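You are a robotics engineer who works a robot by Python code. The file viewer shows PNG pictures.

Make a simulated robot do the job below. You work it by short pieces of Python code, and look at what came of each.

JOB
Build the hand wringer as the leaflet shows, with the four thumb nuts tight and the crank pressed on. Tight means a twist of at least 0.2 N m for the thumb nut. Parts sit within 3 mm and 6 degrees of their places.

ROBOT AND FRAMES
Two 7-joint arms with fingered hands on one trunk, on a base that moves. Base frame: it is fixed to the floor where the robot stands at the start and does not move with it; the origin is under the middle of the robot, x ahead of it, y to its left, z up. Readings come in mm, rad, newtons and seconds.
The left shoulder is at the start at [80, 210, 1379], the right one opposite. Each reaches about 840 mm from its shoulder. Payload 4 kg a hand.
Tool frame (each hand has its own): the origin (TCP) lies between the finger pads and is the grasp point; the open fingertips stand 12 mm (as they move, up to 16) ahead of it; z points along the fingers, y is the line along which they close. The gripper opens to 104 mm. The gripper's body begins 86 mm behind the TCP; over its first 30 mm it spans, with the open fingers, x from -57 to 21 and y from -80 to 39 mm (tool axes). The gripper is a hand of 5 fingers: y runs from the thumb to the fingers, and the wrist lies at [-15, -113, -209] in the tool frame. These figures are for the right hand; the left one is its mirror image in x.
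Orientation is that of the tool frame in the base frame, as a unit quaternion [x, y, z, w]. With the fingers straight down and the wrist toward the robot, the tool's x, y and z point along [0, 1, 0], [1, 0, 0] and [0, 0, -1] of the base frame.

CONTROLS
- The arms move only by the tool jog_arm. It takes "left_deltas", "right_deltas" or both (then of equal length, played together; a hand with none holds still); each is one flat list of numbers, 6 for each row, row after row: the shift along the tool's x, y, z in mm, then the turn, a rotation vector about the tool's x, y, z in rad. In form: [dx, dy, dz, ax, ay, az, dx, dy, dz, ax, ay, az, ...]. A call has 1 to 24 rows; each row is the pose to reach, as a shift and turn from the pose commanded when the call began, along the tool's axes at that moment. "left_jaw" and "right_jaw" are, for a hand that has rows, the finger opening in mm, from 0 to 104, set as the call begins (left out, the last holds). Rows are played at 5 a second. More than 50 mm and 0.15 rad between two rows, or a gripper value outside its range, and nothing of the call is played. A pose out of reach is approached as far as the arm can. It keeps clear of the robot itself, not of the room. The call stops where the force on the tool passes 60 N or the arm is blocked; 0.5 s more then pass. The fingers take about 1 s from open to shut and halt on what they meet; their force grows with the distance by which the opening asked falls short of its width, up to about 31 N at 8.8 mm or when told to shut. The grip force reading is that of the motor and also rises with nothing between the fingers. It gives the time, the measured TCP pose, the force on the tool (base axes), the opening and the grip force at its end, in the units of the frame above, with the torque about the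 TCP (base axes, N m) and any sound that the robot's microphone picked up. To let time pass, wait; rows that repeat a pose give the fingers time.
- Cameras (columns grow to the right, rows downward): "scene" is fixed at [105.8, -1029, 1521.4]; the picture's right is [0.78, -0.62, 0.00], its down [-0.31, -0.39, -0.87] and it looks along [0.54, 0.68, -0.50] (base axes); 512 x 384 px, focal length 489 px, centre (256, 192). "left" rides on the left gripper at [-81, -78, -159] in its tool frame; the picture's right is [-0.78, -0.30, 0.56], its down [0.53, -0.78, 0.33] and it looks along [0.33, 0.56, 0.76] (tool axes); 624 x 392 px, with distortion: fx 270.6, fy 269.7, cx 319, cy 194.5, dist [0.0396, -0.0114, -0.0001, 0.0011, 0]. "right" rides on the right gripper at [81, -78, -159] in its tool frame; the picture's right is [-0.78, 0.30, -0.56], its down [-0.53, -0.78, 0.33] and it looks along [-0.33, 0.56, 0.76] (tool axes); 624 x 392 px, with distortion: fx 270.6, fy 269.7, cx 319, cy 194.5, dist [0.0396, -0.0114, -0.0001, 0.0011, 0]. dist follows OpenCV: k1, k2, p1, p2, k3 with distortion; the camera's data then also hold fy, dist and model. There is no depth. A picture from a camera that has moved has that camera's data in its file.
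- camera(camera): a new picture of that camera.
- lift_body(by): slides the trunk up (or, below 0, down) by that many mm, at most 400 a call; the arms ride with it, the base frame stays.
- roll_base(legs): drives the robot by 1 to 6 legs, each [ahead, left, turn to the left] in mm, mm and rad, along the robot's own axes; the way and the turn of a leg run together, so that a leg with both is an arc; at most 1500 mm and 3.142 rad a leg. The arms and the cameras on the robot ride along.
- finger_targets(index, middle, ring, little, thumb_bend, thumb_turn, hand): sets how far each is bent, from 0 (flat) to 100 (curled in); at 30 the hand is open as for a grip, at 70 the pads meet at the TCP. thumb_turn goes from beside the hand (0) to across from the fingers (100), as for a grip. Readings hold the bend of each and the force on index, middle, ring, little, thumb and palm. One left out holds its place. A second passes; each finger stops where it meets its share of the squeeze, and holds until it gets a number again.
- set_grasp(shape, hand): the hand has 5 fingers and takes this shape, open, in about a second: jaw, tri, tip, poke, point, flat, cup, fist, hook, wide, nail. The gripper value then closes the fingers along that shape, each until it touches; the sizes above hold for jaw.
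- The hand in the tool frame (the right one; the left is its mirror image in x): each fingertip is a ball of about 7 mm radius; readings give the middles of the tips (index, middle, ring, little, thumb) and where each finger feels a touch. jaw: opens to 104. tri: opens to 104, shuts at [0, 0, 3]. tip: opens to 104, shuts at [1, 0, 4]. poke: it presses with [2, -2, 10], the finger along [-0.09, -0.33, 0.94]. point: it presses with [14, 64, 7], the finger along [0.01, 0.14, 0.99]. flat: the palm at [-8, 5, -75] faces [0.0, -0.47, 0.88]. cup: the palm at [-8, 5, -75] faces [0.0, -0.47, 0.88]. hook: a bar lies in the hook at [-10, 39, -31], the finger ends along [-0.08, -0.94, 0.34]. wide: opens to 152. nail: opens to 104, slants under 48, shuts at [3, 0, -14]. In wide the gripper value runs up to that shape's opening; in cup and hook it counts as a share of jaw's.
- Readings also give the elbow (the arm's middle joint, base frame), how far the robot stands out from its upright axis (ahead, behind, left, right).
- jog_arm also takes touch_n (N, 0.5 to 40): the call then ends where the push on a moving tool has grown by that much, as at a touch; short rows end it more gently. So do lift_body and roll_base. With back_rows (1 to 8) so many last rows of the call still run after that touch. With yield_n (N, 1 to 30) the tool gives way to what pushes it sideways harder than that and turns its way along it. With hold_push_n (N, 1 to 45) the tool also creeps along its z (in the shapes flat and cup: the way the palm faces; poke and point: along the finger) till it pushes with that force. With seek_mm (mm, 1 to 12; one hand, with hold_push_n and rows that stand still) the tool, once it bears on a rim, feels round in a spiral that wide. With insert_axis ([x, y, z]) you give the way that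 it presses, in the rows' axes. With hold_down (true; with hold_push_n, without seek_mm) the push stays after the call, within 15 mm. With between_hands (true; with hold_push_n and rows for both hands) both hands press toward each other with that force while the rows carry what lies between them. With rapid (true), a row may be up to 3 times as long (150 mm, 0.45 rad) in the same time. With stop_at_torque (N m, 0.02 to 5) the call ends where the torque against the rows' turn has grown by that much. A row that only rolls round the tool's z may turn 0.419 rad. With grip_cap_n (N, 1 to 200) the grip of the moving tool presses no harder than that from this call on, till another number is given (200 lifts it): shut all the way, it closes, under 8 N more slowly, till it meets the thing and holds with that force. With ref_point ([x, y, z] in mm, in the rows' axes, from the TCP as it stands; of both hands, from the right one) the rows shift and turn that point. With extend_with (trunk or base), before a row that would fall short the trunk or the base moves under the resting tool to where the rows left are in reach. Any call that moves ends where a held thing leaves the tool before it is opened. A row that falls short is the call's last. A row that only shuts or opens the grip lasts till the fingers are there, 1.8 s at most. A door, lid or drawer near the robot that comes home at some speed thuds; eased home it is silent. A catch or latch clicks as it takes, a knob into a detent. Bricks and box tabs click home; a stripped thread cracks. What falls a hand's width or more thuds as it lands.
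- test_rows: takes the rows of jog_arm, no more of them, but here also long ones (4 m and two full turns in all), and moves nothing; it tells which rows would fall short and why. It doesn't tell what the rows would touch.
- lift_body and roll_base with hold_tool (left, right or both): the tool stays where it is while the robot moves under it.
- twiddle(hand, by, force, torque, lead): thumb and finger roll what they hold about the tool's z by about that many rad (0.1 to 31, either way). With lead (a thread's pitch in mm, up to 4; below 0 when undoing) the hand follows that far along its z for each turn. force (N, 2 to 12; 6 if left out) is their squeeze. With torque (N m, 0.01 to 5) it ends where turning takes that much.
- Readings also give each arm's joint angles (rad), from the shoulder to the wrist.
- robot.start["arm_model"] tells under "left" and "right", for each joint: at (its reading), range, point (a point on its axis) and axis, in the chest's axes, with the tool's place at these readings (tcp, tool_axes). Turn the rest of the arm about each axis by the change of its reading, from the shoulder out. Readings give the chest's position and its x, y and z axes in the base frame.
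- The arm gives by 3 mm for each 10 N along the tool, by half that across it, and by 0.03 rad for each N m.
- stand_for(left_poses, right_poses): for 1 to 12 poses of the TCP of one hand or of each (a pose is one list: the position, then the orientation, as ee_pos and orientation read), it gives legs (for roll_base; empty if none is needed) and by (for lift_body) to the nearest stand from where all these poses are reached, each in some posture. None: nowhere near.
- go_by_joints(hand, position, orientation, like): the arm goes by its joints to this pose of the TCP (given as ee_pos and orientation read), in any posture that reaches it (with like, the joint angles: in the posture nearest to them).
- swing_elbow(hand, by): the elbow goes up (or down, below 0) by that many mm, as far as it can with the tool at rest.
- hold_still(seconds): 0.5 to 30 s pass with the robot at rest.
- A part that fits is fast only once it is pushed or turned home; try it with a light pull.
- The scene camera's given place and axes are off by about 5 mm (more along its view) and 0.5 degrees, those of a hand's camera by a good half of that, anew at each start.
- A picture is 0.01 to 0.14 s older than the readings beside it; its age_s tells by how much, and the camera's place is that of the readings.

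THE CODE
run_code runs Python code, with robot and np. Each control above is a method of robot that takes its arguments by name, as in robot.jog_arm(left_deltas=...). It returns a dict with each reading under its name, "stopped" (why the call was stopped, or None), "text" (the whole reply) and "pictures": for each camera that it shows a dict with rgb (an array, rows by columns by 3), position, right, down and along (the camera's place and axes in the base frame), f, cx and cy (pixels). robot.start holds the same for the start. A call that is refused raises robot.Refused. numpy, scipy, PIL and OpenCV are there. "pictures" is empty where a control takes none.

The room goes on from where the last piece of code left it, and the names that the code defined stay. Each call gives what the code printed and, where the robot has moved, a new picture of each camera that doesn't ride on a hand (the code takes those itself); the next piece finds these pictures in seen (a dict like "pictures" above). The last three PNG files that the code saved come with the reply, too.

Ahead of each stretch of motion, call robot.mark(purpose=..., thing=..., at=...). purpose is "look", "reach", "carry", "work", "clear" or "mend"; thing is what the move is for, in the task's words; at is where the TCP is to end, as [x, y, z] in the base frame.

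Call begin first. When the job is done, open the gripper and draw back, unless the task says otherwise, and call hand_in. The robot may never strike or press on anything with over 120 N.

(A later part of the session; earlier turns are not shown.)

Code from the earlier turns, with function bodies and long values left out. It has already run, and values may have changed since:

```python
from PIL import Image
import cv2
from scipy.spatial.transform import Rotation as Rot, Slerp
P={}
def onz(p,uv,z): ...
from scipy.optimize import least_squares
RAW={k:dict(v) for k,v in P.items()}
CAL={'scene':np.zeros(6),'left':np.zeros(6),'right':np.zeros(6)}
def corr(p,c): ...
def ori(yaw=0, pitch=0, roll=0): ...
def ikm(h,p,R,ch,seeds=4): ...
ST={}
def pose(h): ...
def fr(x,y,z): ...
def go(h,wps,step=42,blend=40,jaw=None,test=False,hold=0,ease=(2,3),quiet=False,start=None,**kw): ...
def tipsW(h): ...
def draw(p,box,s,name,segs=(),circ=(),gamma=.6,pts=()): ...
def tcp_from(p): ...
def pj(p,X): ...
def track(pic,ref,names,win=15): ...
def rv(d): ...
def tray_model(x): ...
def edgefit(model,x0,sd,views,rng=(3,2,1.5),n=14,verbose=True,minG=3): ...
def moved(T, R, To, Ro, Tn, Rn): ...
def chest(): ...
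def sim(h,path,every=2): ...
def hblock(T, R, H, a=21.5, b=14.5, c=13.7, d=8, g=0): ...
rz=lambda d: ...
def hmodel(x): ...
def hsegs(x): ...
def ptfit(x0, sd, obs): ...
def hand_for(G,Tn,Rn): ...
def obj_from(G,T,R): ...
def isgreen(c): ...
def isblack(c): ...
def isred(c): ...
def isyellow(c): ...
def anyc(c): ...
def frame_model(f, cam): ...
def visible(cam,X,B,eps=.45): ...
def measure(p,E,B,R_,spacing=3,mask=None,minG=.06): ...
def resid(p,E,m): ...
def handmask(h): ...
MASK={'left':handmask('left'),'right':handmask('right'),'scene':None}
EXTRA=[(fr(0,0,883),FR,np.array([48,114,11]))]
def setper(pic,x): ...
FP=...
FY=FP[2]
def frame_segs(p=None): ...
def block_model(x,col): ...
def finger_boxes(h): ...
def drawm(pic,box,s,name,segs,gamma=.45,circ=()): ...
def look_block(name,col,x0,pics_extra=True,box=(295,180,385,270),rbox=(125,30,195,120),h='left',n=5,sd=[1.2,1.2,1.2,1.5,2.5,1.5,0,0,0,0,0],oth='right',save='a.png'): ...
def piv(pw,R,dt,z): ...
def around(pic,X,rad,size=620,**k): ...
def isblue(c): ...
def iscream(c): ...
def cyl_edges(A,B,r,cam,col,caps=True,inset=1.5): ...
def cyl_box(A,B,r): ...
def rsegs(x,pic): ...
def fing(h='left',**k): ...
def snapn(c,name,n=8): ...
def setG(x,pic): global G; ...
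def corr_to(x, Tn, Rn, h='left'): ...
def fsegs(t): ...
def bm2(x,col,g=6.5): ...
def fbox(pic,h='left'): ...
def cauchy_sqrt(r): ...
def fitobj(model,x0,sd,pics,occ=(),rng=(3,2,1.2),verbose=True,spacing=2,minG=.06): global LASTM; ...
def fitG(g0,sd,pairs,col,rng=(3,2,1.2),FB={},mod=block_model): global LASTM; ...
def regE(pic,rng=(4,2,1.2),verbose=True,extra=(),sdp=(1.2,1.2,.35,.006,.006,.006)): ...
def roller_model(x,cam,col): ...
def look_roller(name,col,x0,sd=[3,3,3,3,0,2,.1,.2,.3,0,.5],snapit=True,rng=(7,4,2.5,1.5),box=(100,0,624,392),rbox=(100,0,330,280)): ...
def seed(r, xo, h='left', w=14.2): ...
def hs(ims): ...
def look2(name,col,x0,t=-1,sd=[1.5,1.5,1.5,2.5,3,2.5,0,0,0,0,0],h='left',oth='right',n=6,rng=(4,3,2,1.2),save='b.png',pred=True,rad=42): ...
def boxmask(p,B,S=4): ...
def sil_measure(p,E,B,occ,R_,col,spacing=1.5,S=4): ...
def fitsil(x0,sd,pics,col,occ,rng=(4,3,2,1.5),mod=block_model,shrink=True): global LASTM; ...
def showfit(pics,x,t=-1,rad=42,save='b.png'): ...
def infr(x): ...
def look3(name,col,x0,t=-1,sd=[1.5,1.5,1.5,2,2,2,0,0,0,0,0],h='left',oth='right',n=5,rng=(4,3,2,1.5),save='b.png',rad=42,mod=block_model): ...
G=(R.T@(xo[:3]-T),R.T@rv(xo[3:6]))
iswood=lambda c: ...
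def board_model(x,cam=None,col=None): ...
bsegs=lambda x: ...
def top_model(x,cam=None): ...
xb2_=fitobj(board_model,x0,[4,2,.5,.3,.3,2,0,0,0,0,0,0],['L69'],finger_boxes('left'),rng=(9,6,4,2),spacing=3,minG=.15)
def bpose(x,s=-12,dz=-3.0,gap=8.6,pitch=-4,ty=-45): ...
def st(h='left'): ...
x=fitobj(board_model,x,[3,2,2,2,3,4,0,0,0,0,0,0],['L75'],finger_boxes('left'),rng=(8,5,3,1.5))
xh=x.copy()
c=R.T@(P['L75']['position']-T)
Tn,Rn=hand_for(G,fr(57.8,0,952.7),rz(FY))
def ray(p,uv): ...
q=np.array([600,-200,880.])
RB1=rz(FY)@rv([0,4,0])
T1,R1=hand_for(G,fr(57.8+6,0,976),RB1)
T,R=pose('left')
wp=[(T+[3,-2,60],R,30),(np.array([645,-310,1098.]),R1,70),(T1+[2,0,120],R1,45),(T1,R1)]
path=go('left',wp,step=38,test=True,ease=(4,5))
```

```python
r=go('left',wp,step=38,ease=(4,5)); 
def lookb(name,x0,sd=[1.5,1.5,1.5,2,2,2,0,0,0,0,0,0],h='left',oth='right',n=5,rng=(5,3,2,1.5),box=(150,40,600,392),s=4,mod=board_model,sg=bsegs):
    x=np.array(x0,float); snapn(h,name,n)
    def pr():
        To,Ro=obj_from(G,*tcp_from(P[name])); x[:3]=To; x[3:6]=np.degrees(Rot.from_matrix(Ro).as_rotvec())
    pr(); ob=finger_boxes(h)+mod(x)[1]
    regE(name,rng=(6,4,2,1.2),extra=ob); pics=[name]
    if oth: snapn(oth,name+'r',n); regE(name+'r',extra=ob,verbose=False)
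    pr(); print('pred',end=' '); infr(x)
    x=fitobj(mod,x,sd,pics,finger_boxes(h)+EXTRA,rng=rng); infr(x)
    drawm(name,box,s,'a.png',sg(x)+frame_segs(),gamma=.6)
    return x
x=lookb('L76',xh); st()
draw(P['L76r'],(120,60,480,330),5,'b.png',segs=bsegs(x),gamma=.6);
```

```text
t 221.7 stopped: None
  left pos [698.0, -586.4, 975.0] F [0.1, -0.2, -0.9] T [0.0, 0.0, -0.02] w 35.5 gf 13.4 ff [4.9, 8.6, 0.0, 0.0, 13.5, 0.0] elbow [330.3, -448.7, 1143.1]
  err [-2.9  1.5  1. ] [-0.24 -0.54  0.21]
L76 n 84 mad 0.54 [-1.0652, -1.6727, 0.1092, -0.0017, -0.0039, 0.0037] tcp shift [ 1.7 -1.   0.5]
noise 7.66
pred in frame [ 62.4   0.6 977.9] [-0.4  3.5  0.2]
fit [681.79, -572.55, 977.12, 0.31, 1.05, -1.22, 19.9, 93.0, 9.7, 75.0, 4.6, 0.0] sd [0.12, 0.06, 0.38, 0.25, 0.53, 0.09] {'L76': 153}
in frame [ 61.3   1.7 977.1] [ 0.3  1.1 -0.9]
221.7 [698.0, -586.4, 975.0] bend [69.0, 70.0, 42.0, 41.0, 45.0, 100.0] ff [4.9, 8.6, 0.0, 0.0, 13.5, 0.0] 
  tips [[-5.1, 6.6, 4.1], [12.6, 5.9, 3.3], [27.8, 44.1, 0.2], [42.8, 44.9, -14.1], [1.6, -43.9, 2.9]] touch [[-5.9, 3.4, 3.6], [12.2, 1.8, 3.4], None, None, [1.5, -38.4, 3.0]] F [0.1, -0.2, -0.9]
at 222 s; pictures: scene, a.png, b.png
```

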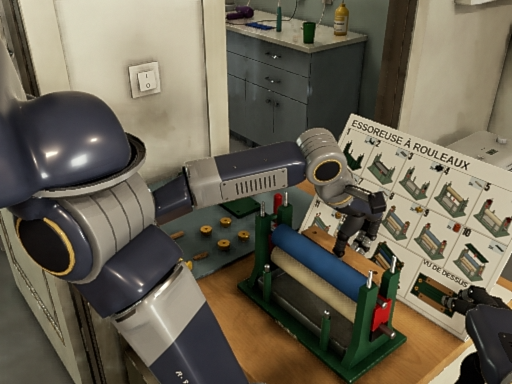

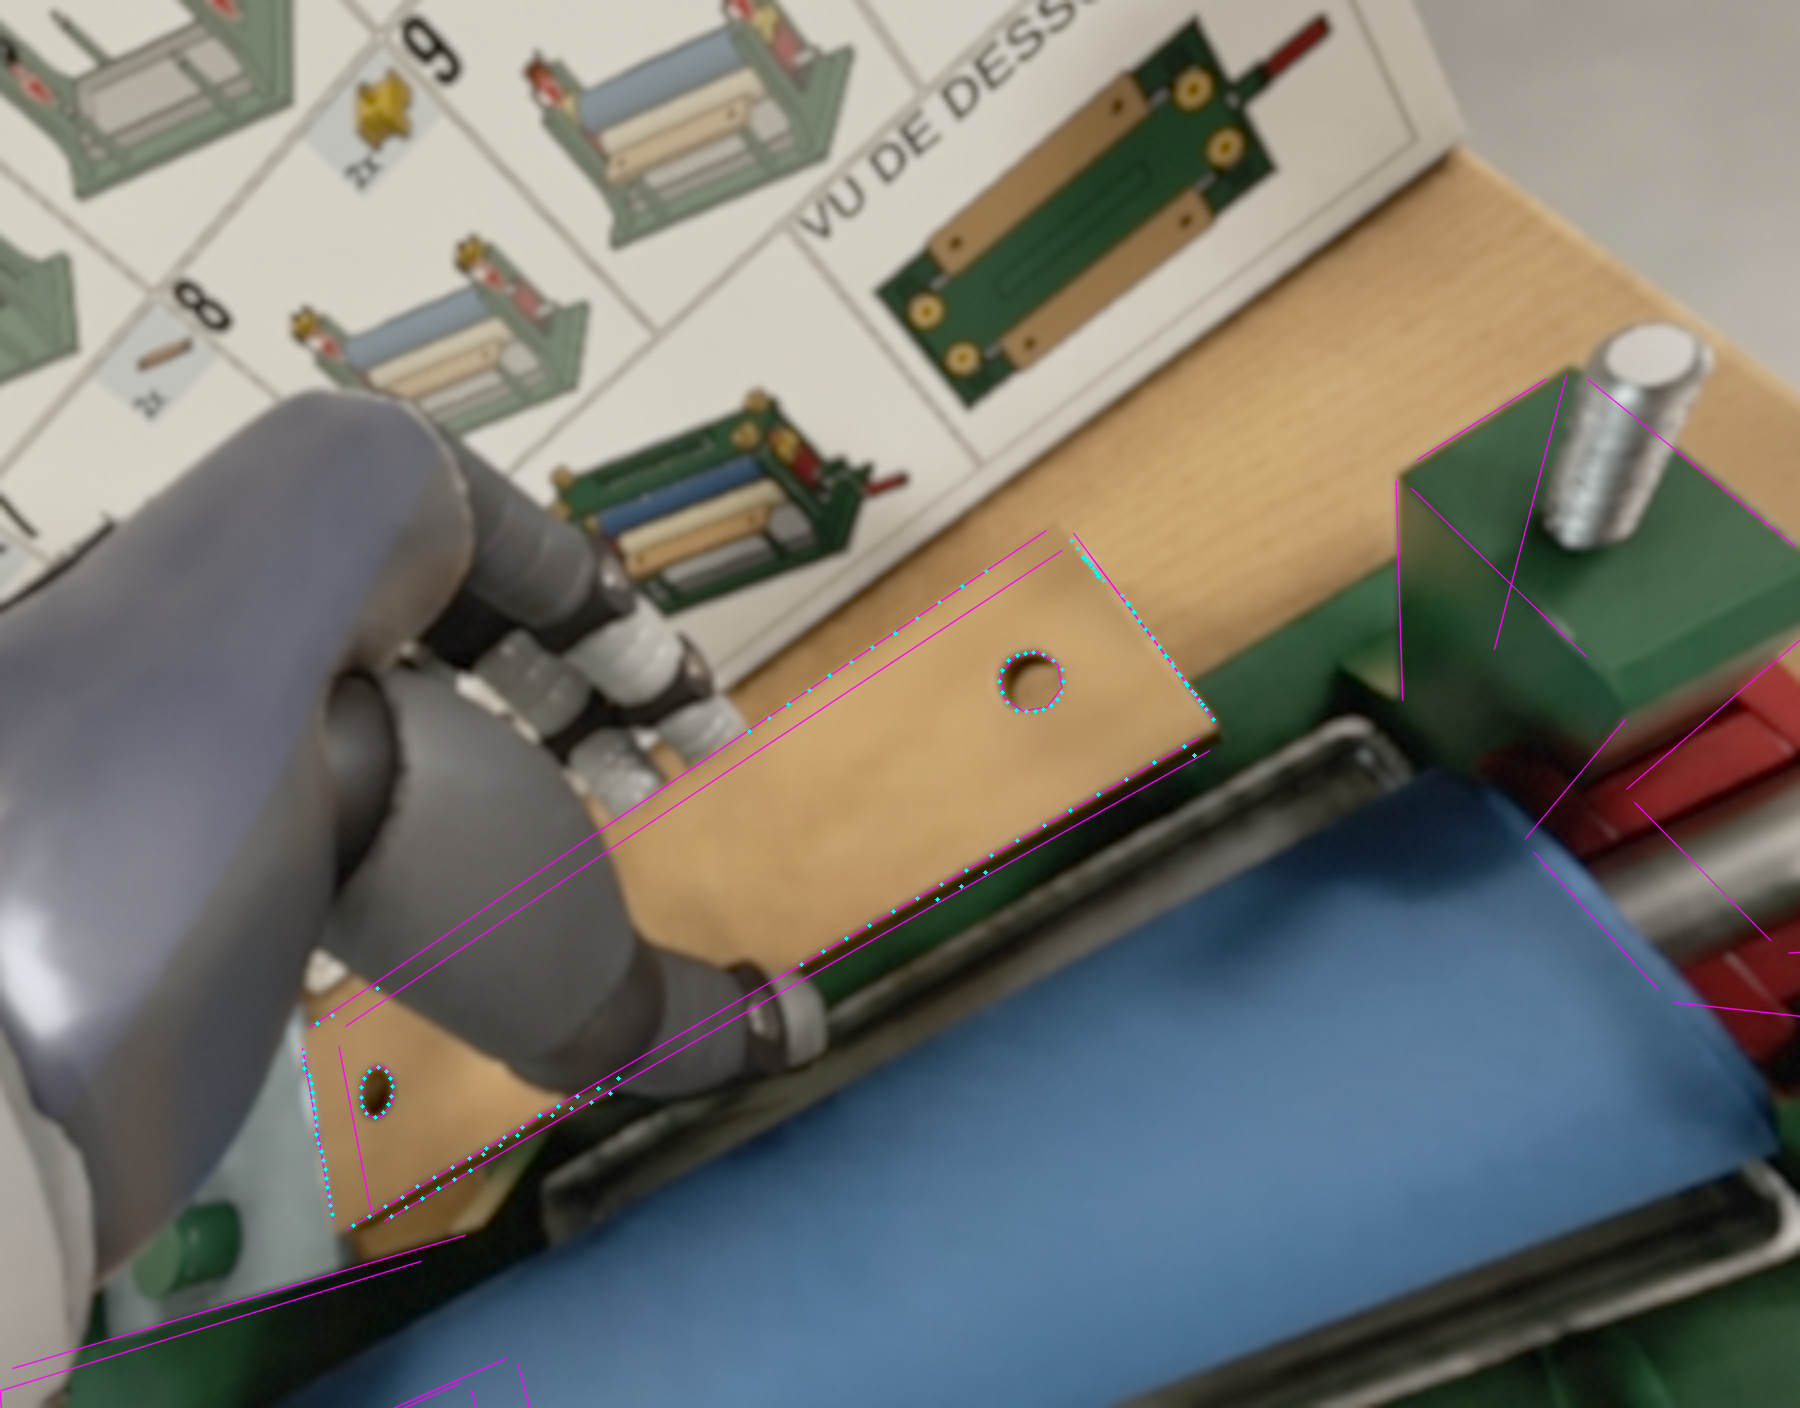

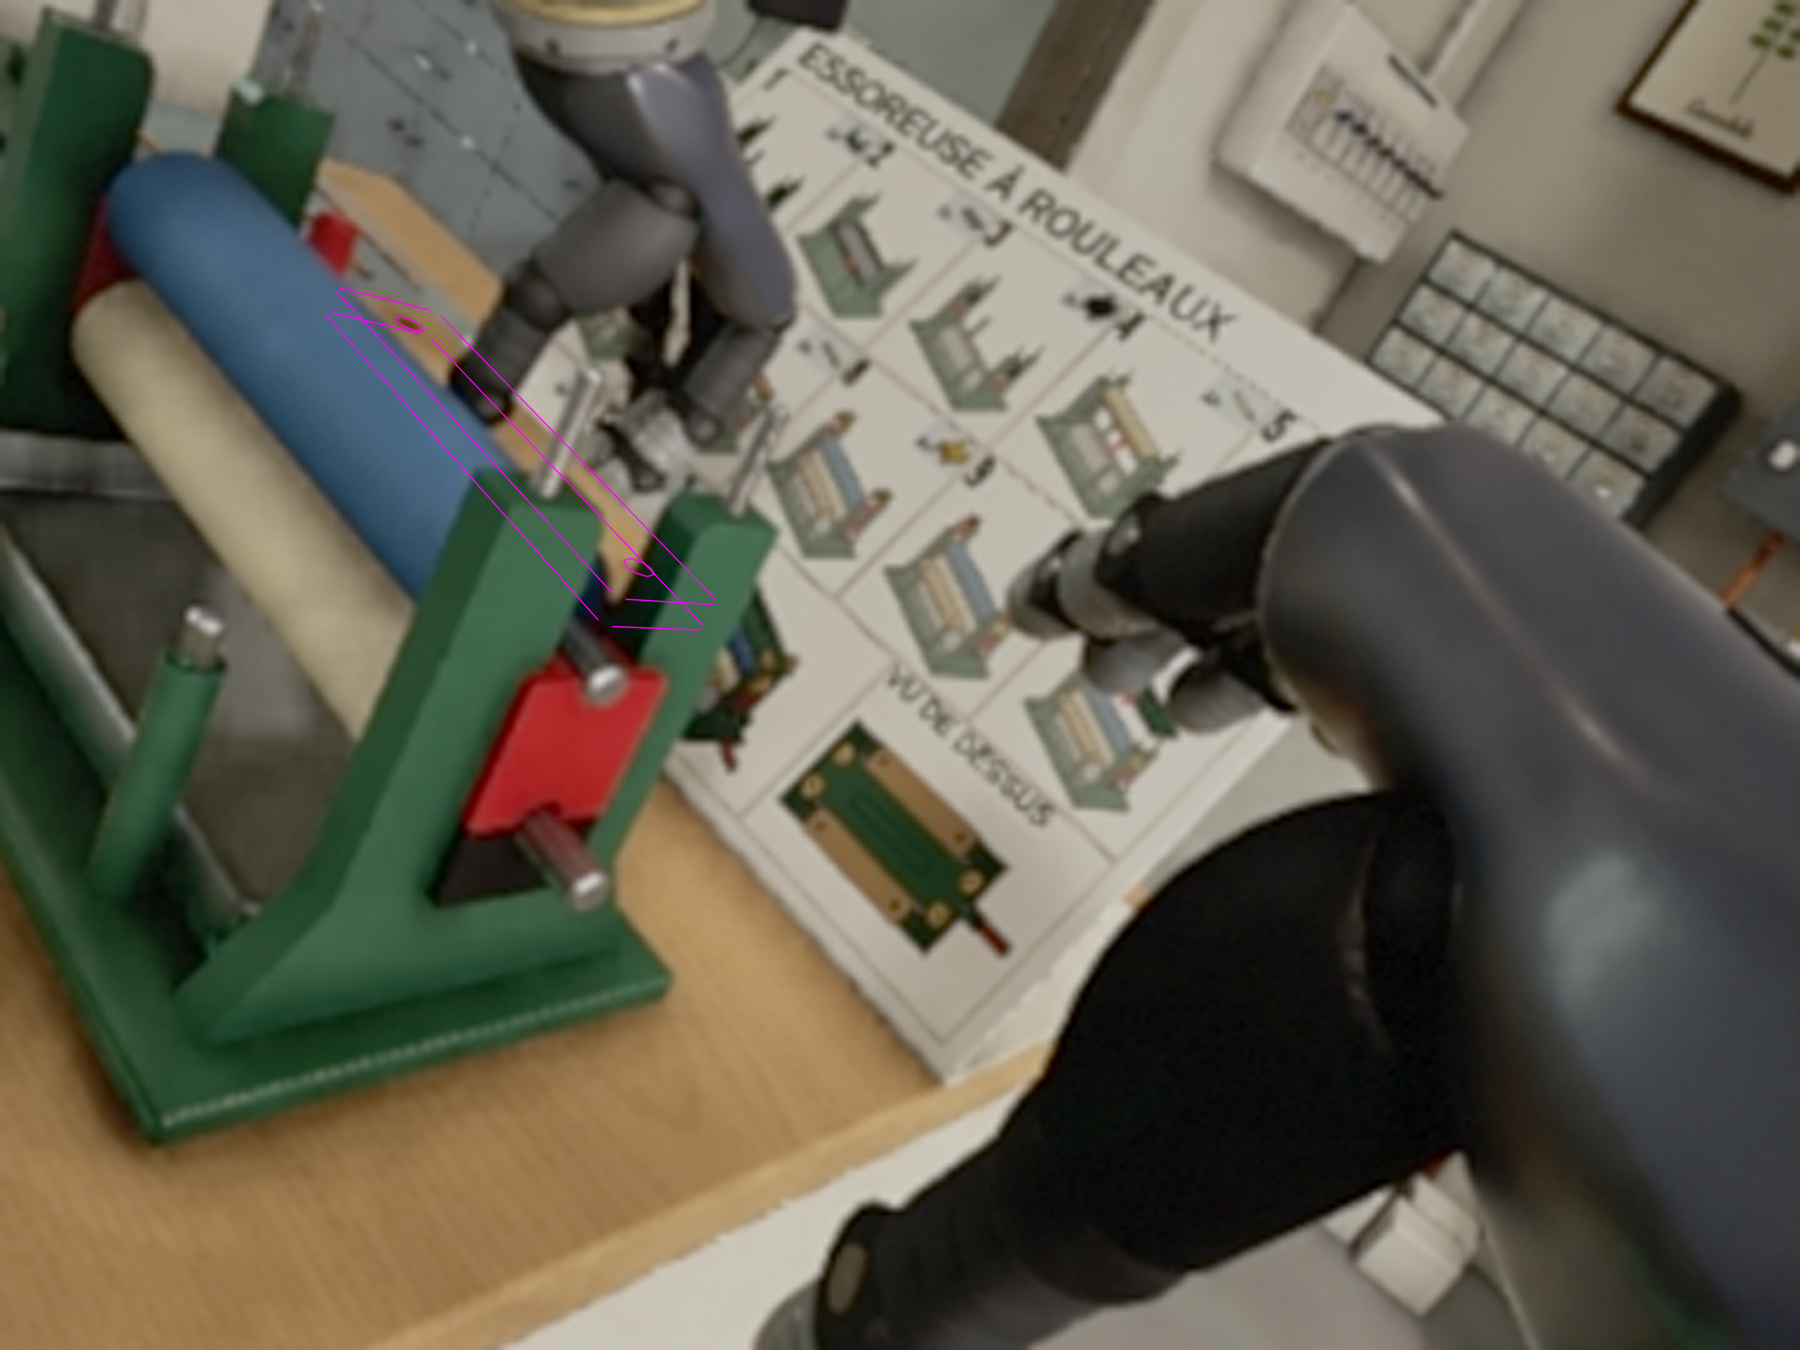

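```python
print(FP)
m=regE('L76',rng=(6,4,2,1.2),extra=finger_boxes('left')+board_model(x)[1]); LASTM={'L76':m}
drawm('L76',(0,0,624,392),3,'a.png',[e[:2] for e in frame_model(FP,P['L76']['position'])[0]]+bsegs(x),gamma=.6);
```

```text
[ 620.45350993 -573.91966638   -0.31152336 1028.23406356   13.76899514
   40.62907786    7.78716262  124.86499875  914.59565166   57.7657258
   74.86754065    7.04256059   28.48903446    2.99953869]
L76 n 84 mad 0.54 [-1.0652, -1.6727, 0.1092, -0.0017, -0.0039, 0.0037] tcp shift [ 1.7 -1.   0.5]
at 222 s; pictures: a.png
```

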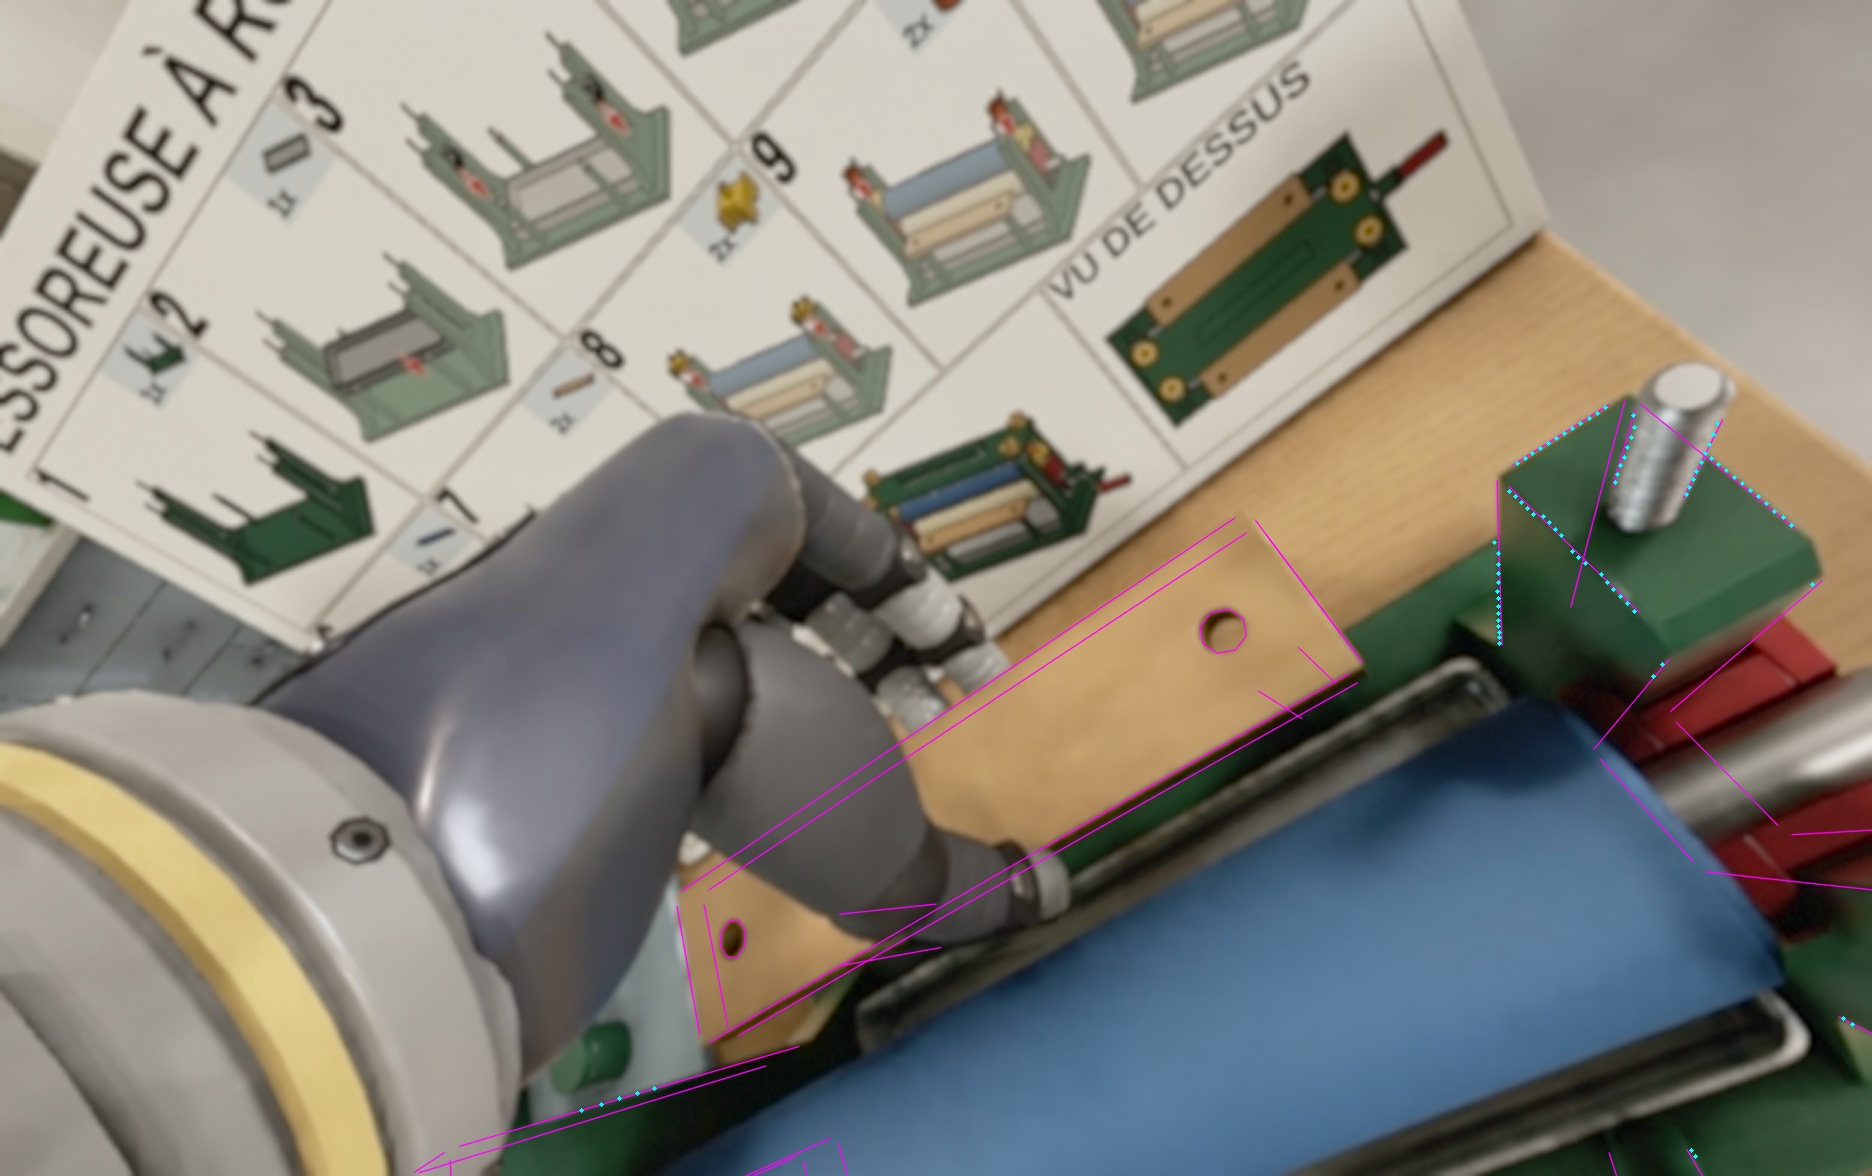

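```python
def more_edges(cam):
    return cyl_edges(fr(0,-107.9,985),fr(0,107.9,985),21.9,cam,isblue,caps=False)+cyl_edges(fr(0,-141,985),fr(0,-110,985),5.94,cam,anyc,caps=False)
def regJ(pic,rng=(6,4,2,1.2),verbose=True,extra=(),sdp=(1.2,1.2,.35,.006,.006,.006),more=more_edges):
    c=P[pic]['cam']; x=np.zeros(6); sdp=np.array(sdp)
    for R_ in rng:
        p=corr(RAW[pic],CAL[c]+x); E,B=frame_model(FP,p['position']); m=measure(p,E,B+EXTRA+list(extra),R_,mask=MASK[c])
        E2=more(p['position']); m2=measure(p,E2,B+list(extra),R_,mask=MASK[c],spacing=5)
        m2[:,0]+=len(E); E=E+E2; m=np.r_[m,m2]
        k=max(1,np.sqrt(len(m)/25))
        s=least_squares(lambda y:np.r_[cauchy_sqrt(resid(corr(RAW[pic],CAL[c]+y),E,m)/.9)/k,y/sdp],x,x_scale=sdp); x=s.x
    setper(pic,x)
    if verbose:
        T,R=tcp_from(P[pic]); T0,R0=tcp_from(corr(RAW[pic],CAL[c])|{'cam':c}); rs=resid(P[pic],E,m)
        print(pic,'n',len(m),len(m2),'mad',np.median(np.abs(rs)).round(2),x.round(4).tolist(),'tcp shift',(T-T0).round(1),'more',[rs[m[:,0]==k].mean().round(2) if (m[:,0]==k).any() else None for k in range(len(E)-len(E2),len(E))])
    return m
ob=finger_boxes('left')+board_model(x)[1]
m=regJ('L76',extra=ob); mr=regJ('L76r',extra=ob)
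xa=fitobj(board_model,x,[1.5,1.5,1.5,2,2,2,0,0,0,0,0,0],['L76'],finger_boxes('left')+EXTRA,rng=(3,2,1.2)); infr(xa)
xa2=fitobj(board_model,x,[1.5,1.5,1.5,2,2,2,0,0,0,0,0,0],['L76','L76r'],finger_boxes('left')+EXTRA,rng=(3,2,1.2)); infr(xa2)
drawm('L76r',(160,100,280,200),14,'b.png',bsegs(xa),gamma=.6);
LASTM={'L76':m}
drawm('L76',(0,0,624,392),3,'a.png',[e[:2] for e in frame_model(FP,P['L76']['position'])[0]+more_edges(P['L76']['position'])]+bsegs(xa),gamma=.6);
```

```text
L76 n 123 41 mad 0.43 [-0.1613, -1.4075, 0.1974, -0.0049, 0.002, 0.0052] tcp shift [ 2.2 -1.   0.6] more [np.float64(-0.03), np.float64(-0.42), np.float64(0.11), np.float64(-0.54)]
L76r n 258 39 mad 0.36 [-0.7808, -0.6198, 0.0151, -0.0032, -0.0003, -0.0005] tcp shift [-0.3  1.3  0.6] more [np.float64(-0.12), np.float64(-0.37), np.float64(-0.95), np.float64(1.12)]
fit [682.44, -572.55, 976.49, 0.87, -0.29, -1.02, 19.9, 93.0, 9.7, 75.0, 4.6, 0.0] sd [0.11, 0.07, 0.36, 0.24, 0.5, 0.08] {'L76': 163}
in frame [ 62.    1.7 976.5] [ 0.9 -0.3 -0.7]
fit [682.46, -572.55, 976.39, 0.91, 0.3, -1.0, 19.9, 93.0, 9.7, 75.0, 4.6, 0.0] sd [0.09, 0.07, 0.26, 0.17, 0.46, 0.07] {'L76': 165, 'L76r': 29}
in frame [ 62.    1.7 976.4] [ 0.9  0.3 -0.7]
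at 222 s; pictures: b.png, a.png
```

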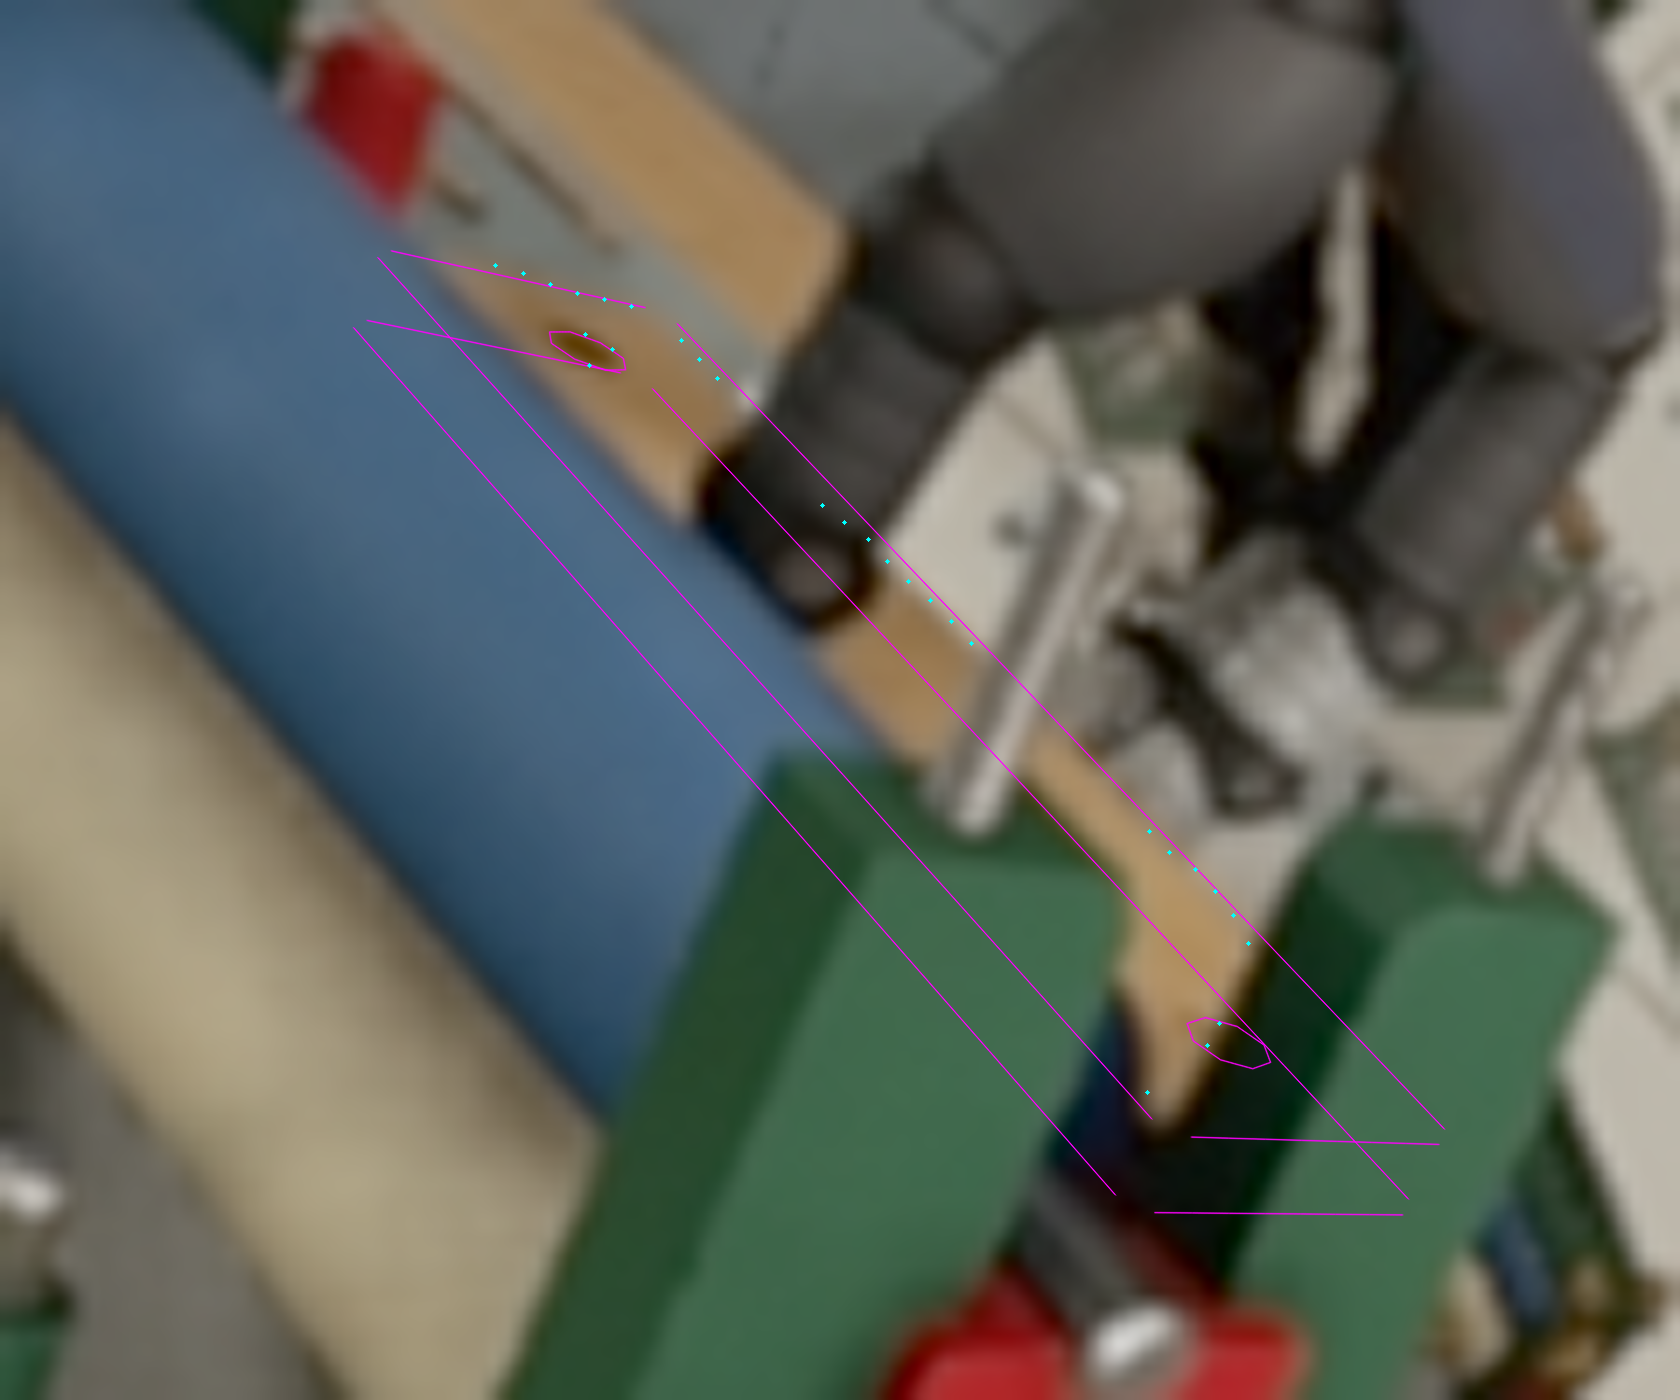

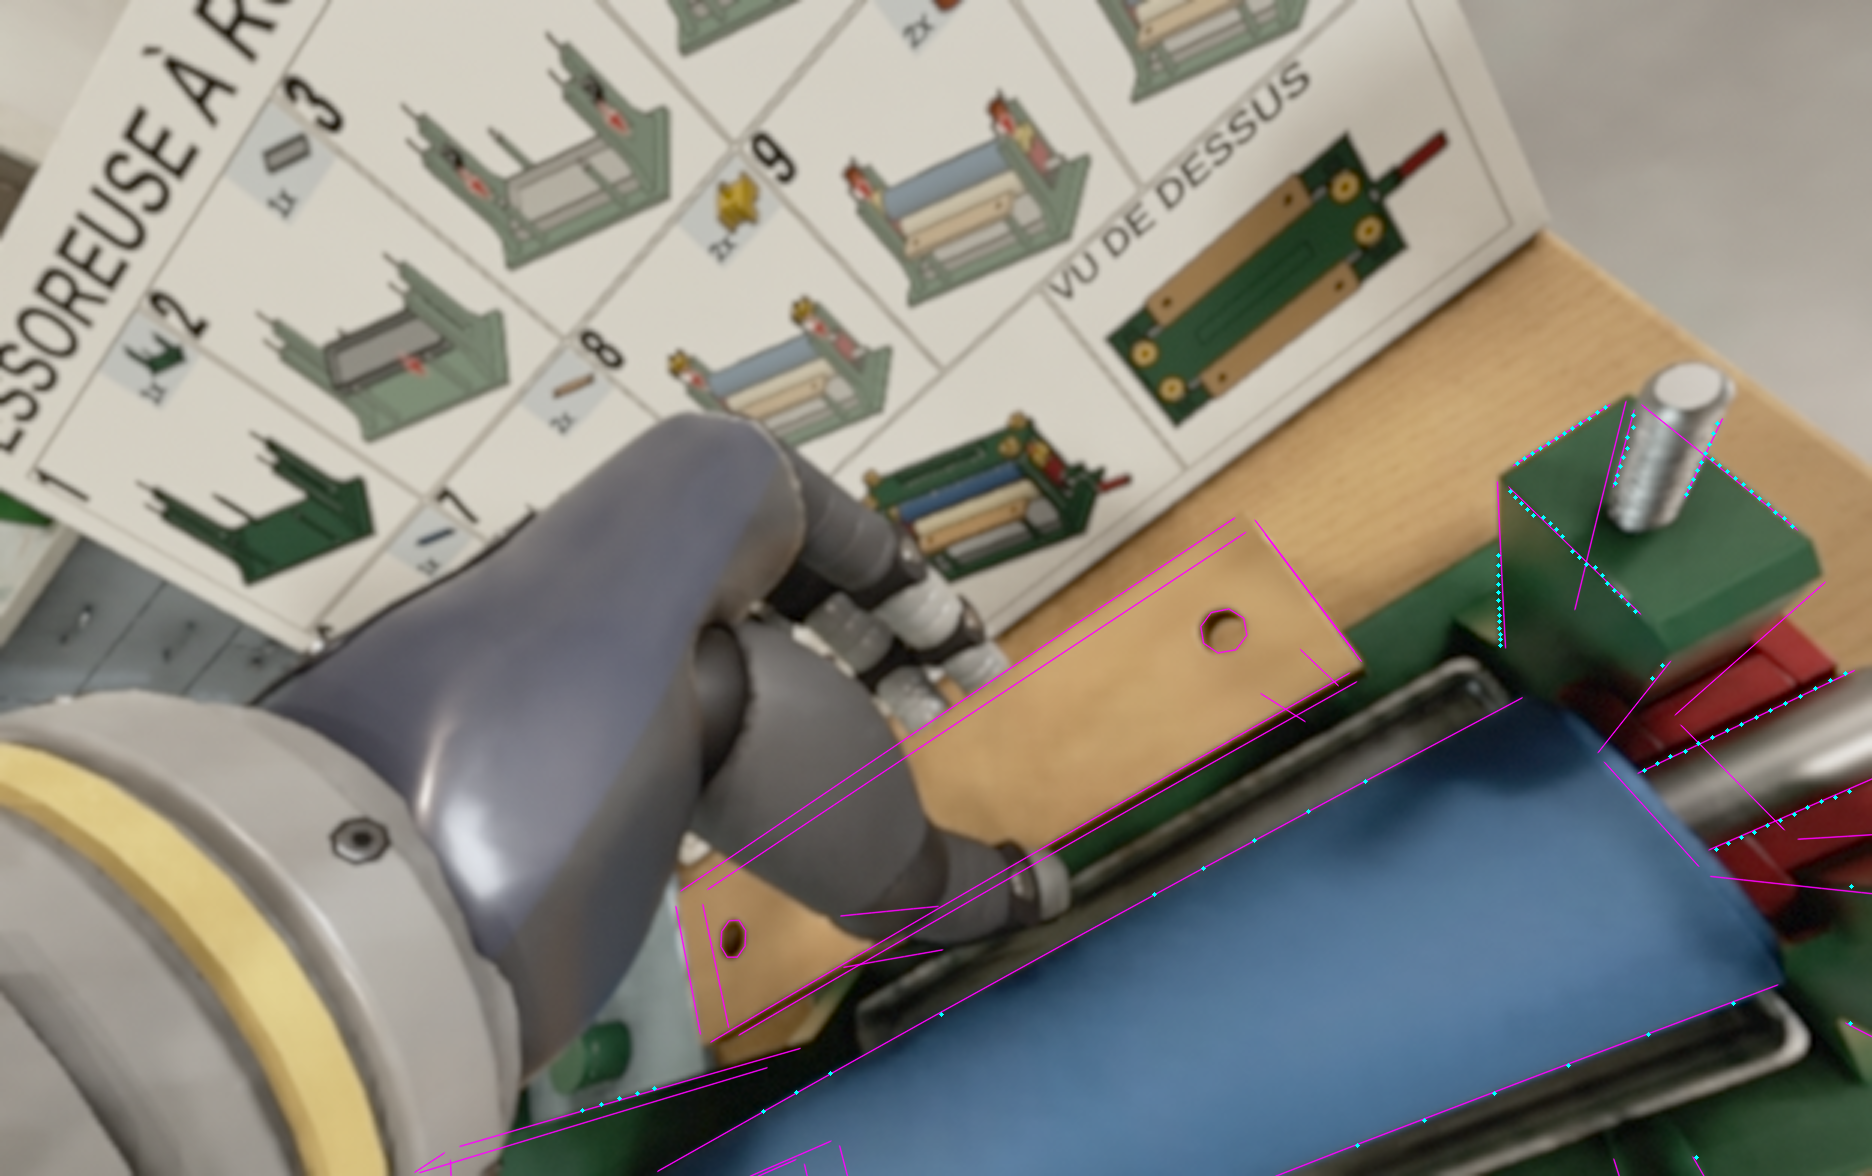

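```python
x=xa2; setG(x,'L76')
Tn,Rn=corr_to(x,fr(57.8,0,971.5),rz(FY)@rv([0,1,0])); print(Tn-pose('left')[0])
r=go('left',[(Tn,Rn)],step=4,touch_n=3,hold=1)
def lookb(name,x0,sd=[1.5,1.5,1.5,2,2,2,0,0,0,0,0,0],h='left',oth='right',n=5,rng=(5,3,2,1.2),box=(150,40,600,392),s=4,mod=board_model,sg=bsegs,pred=True):
    x=np.array(x0,float); snapn(h,name,n)
    def pr():
        if pred: To,Ro=obj_from(G,*tcp_from(P[name])); x[:3]=To; x[3:6]=np.degrees(Rot.from_matrix(Ro).as_rotvec())
    pr(); ob=finger_boxes(h)+mod(x)[1]
    regJ(name,extra=ob); pics=[name]
    if oth: snapn(oth,name+'r',n); regJ(name+'r',extra=ob,verbose=False); pics.append(name+'r')
    pr(); print('pred',end=' '); infr(x)
    x=fitobj(mod,x,sd,pics,finger_boxes(h)+EXTRA,rng=rng); infr(x)
    drawm(name,box,s,'a.png',sg(x)+frame_segs(),gamma=.6)
    return x
x=lookb('L77',x); st()
```

```text
[-4.0540714  -1.51202408 -4.86400094]
t 222.9 stopped: None
  left pos [694.4, -589.3, 970.4] F [-0.3, -0.3, 0.3] T [-0.03, -0.05, 0.02] w 35.5 gf 13.7 ff [5.1, 8.6, 0.0, 0.0, 13.5, 0.0] elbow [331.7, -447.0, 1140.0]
  err [ 0.5 -1.4  0.3] [ 0.13  0.61 -0.33]
noise 5.83
L77 n 131 42 mad 0.41 [-0.029, -1.2738, -0.0014, -0.0009, 0.0, 0.0026] tcp shift [ 1.1 -0.9  0.3] more [np.float64(0.06), np.float64(0.03), np.float64(0.04), np.float64(-0.54)]
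noise 6.29
pred in frame [ 58.3  -0.7 971.5] [ 0.2  1.8 -0.2]
fit [678.45, -574.9, 972.8, -0.37, 2.64, -0.82, 19.9, 93.0, 9.7, 75.0, 4.6, 0.0] sd [0.09, 0.06, 0.26, 0.17, 0.45, 0.07] {'L77': 161, 'L77r': 19}
in frame [ 58.   -0.7 972.8] [-0.4  2.6 -0.5]
222.9 [694.4, -589.3, 970.4] bend [69.0, 70.0, 42.0, 41.0, 45.0, 100.0] ff [5.1, 8.6, 0.0, 0.0, 13.5, 0.0] 
  tips [[-5.1, 6.6, 4.1], [12.6, 5.9, 3.3], [27.8, 44.1, 0.2], [42.8, 44.9, -14.1], [1.6, -43.9, 2.9]] touch [[-6.5, 3.0, 3.7], [13.3, 2.5, 3.1], None, None, [2.6, -38.0, 3.4]] F [-0.3, -0.3, 0.3]
at 223 s; pictures: scene, a.png
```

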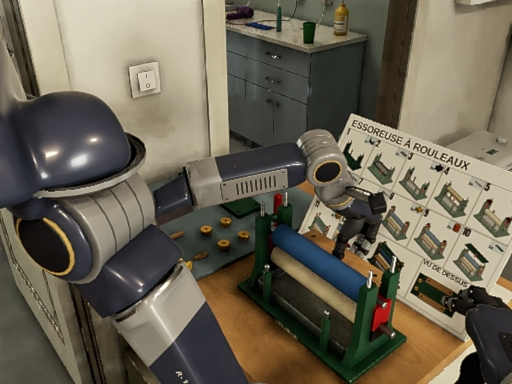

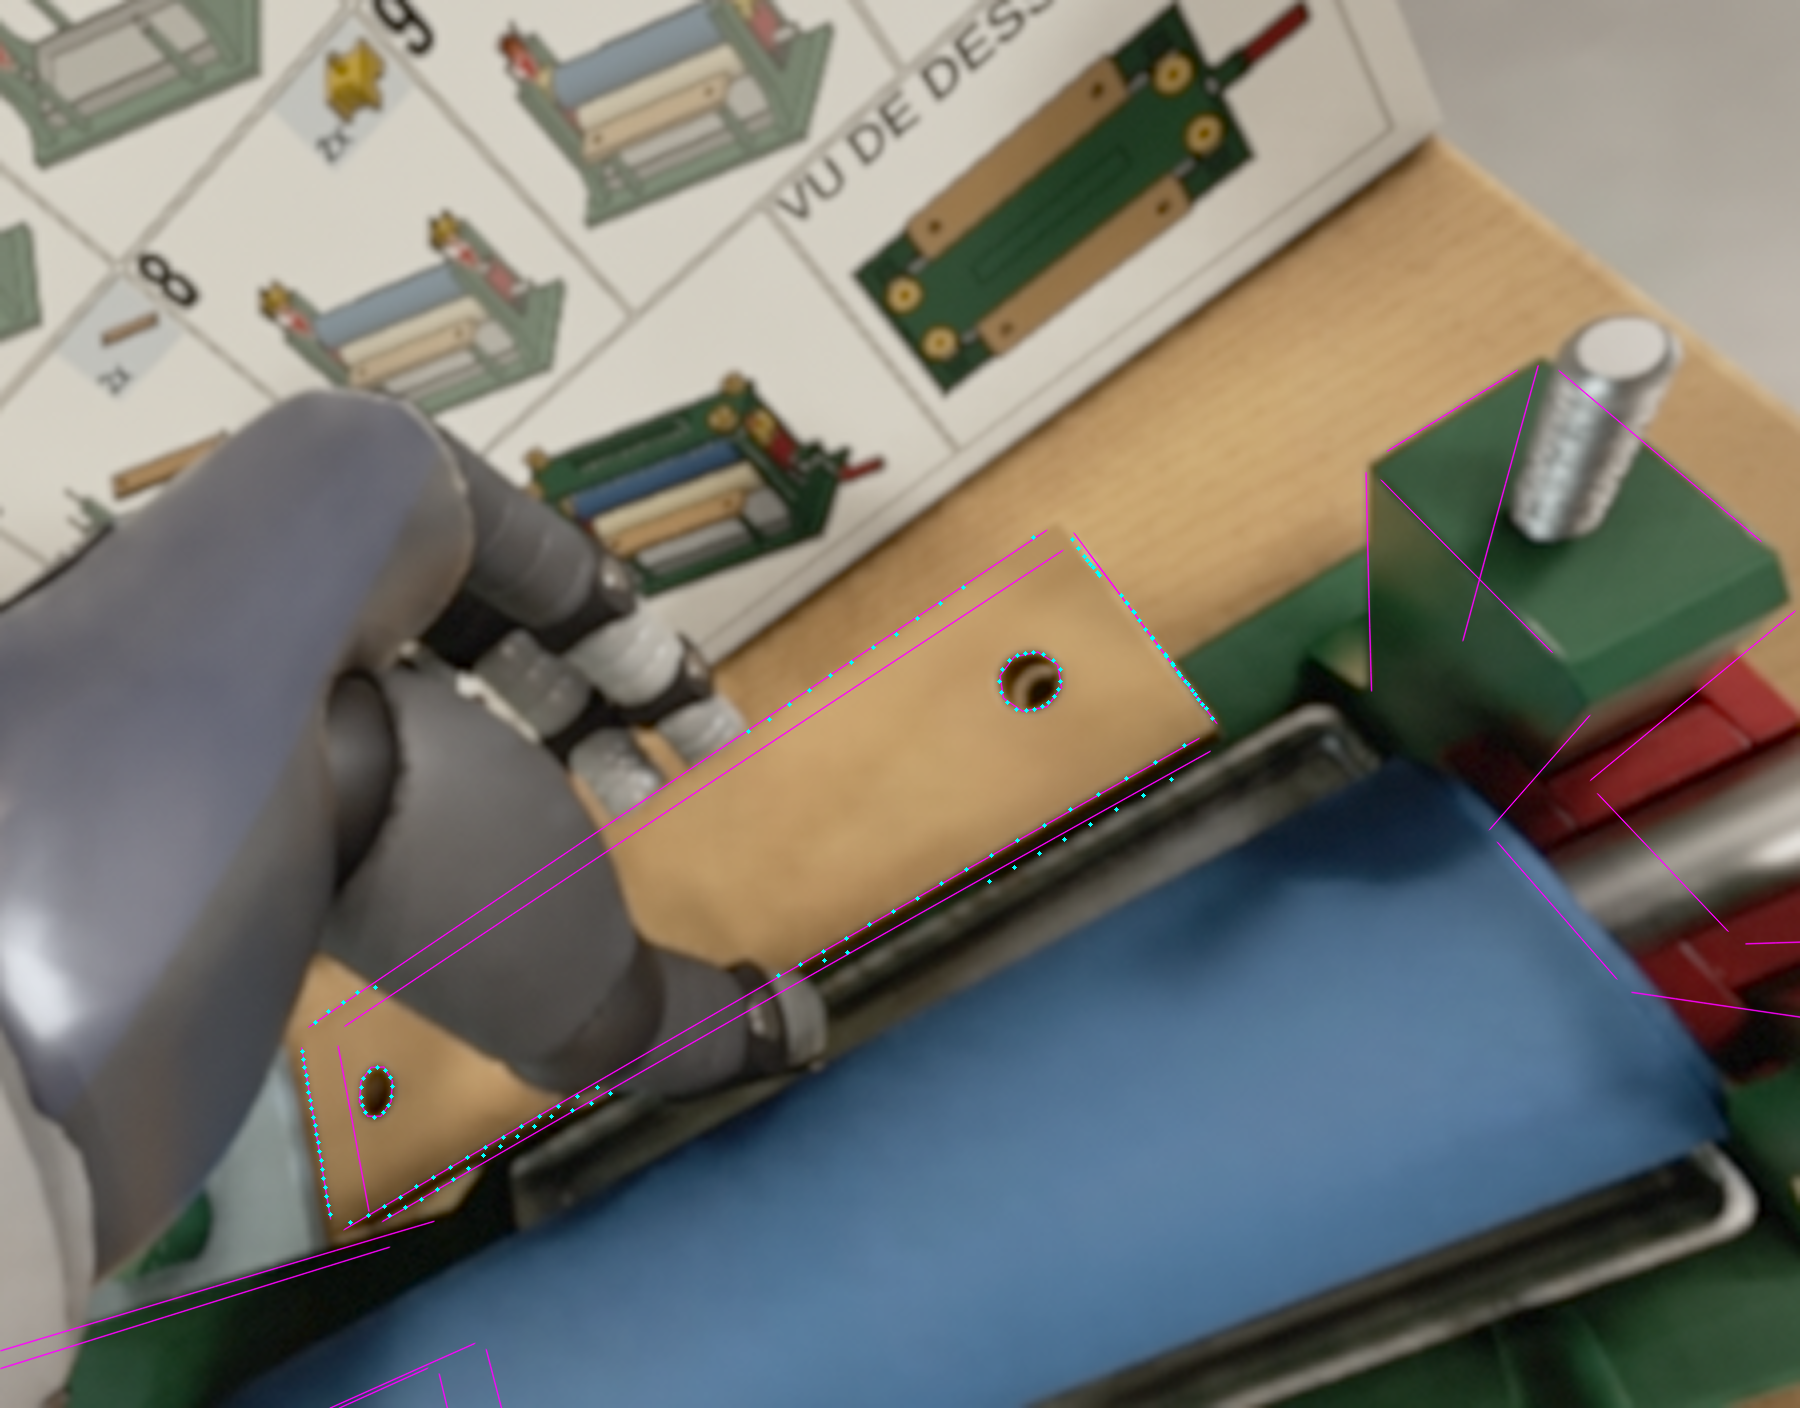

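```python
def ring(c,r,R=np.eye(3),n=24): t=np.linspace(0,2*np.pi,n+1); return [np.array(c)+R@np.array([r*np.cos(a),r*np.sin(a),0]) for a in t]
def holeview(pic,x,X=57.8,ys=(-74.9,),rad=18,s=24,name='b.png'):
    ims=[]
    for yy in ys:
        Rb=rv(x[3:6]); c=min([x[:3]+Rb@np.array([0,k*75,0]) for k in(1,-1)],key=lambda c:np.linalg.norm(c-fr(X,yy,960))); u=np.ravel(pj(P[pic],c)).round().astype(int); box=(u[0]-rad,u[1]-rad,u[0]+rad,u[1]+rad)
        ims+=[draw(P[pic],box,s,None,gamma=.5),draw(P[pic],box,s,None,gamma=.5,segs=[ring(c,4.6,Rb),ring(c-Rb[:,2]*9.7,4.6,Rb),ring(fr(X,yy,957.5),3),ring(fr(X,yy,956.5),4)])]
    Image.fromarray(np.concatenate(ims,1)).save(name)
holeview('L77',x)
```

```text
at 223 s; pictures: b.png
```

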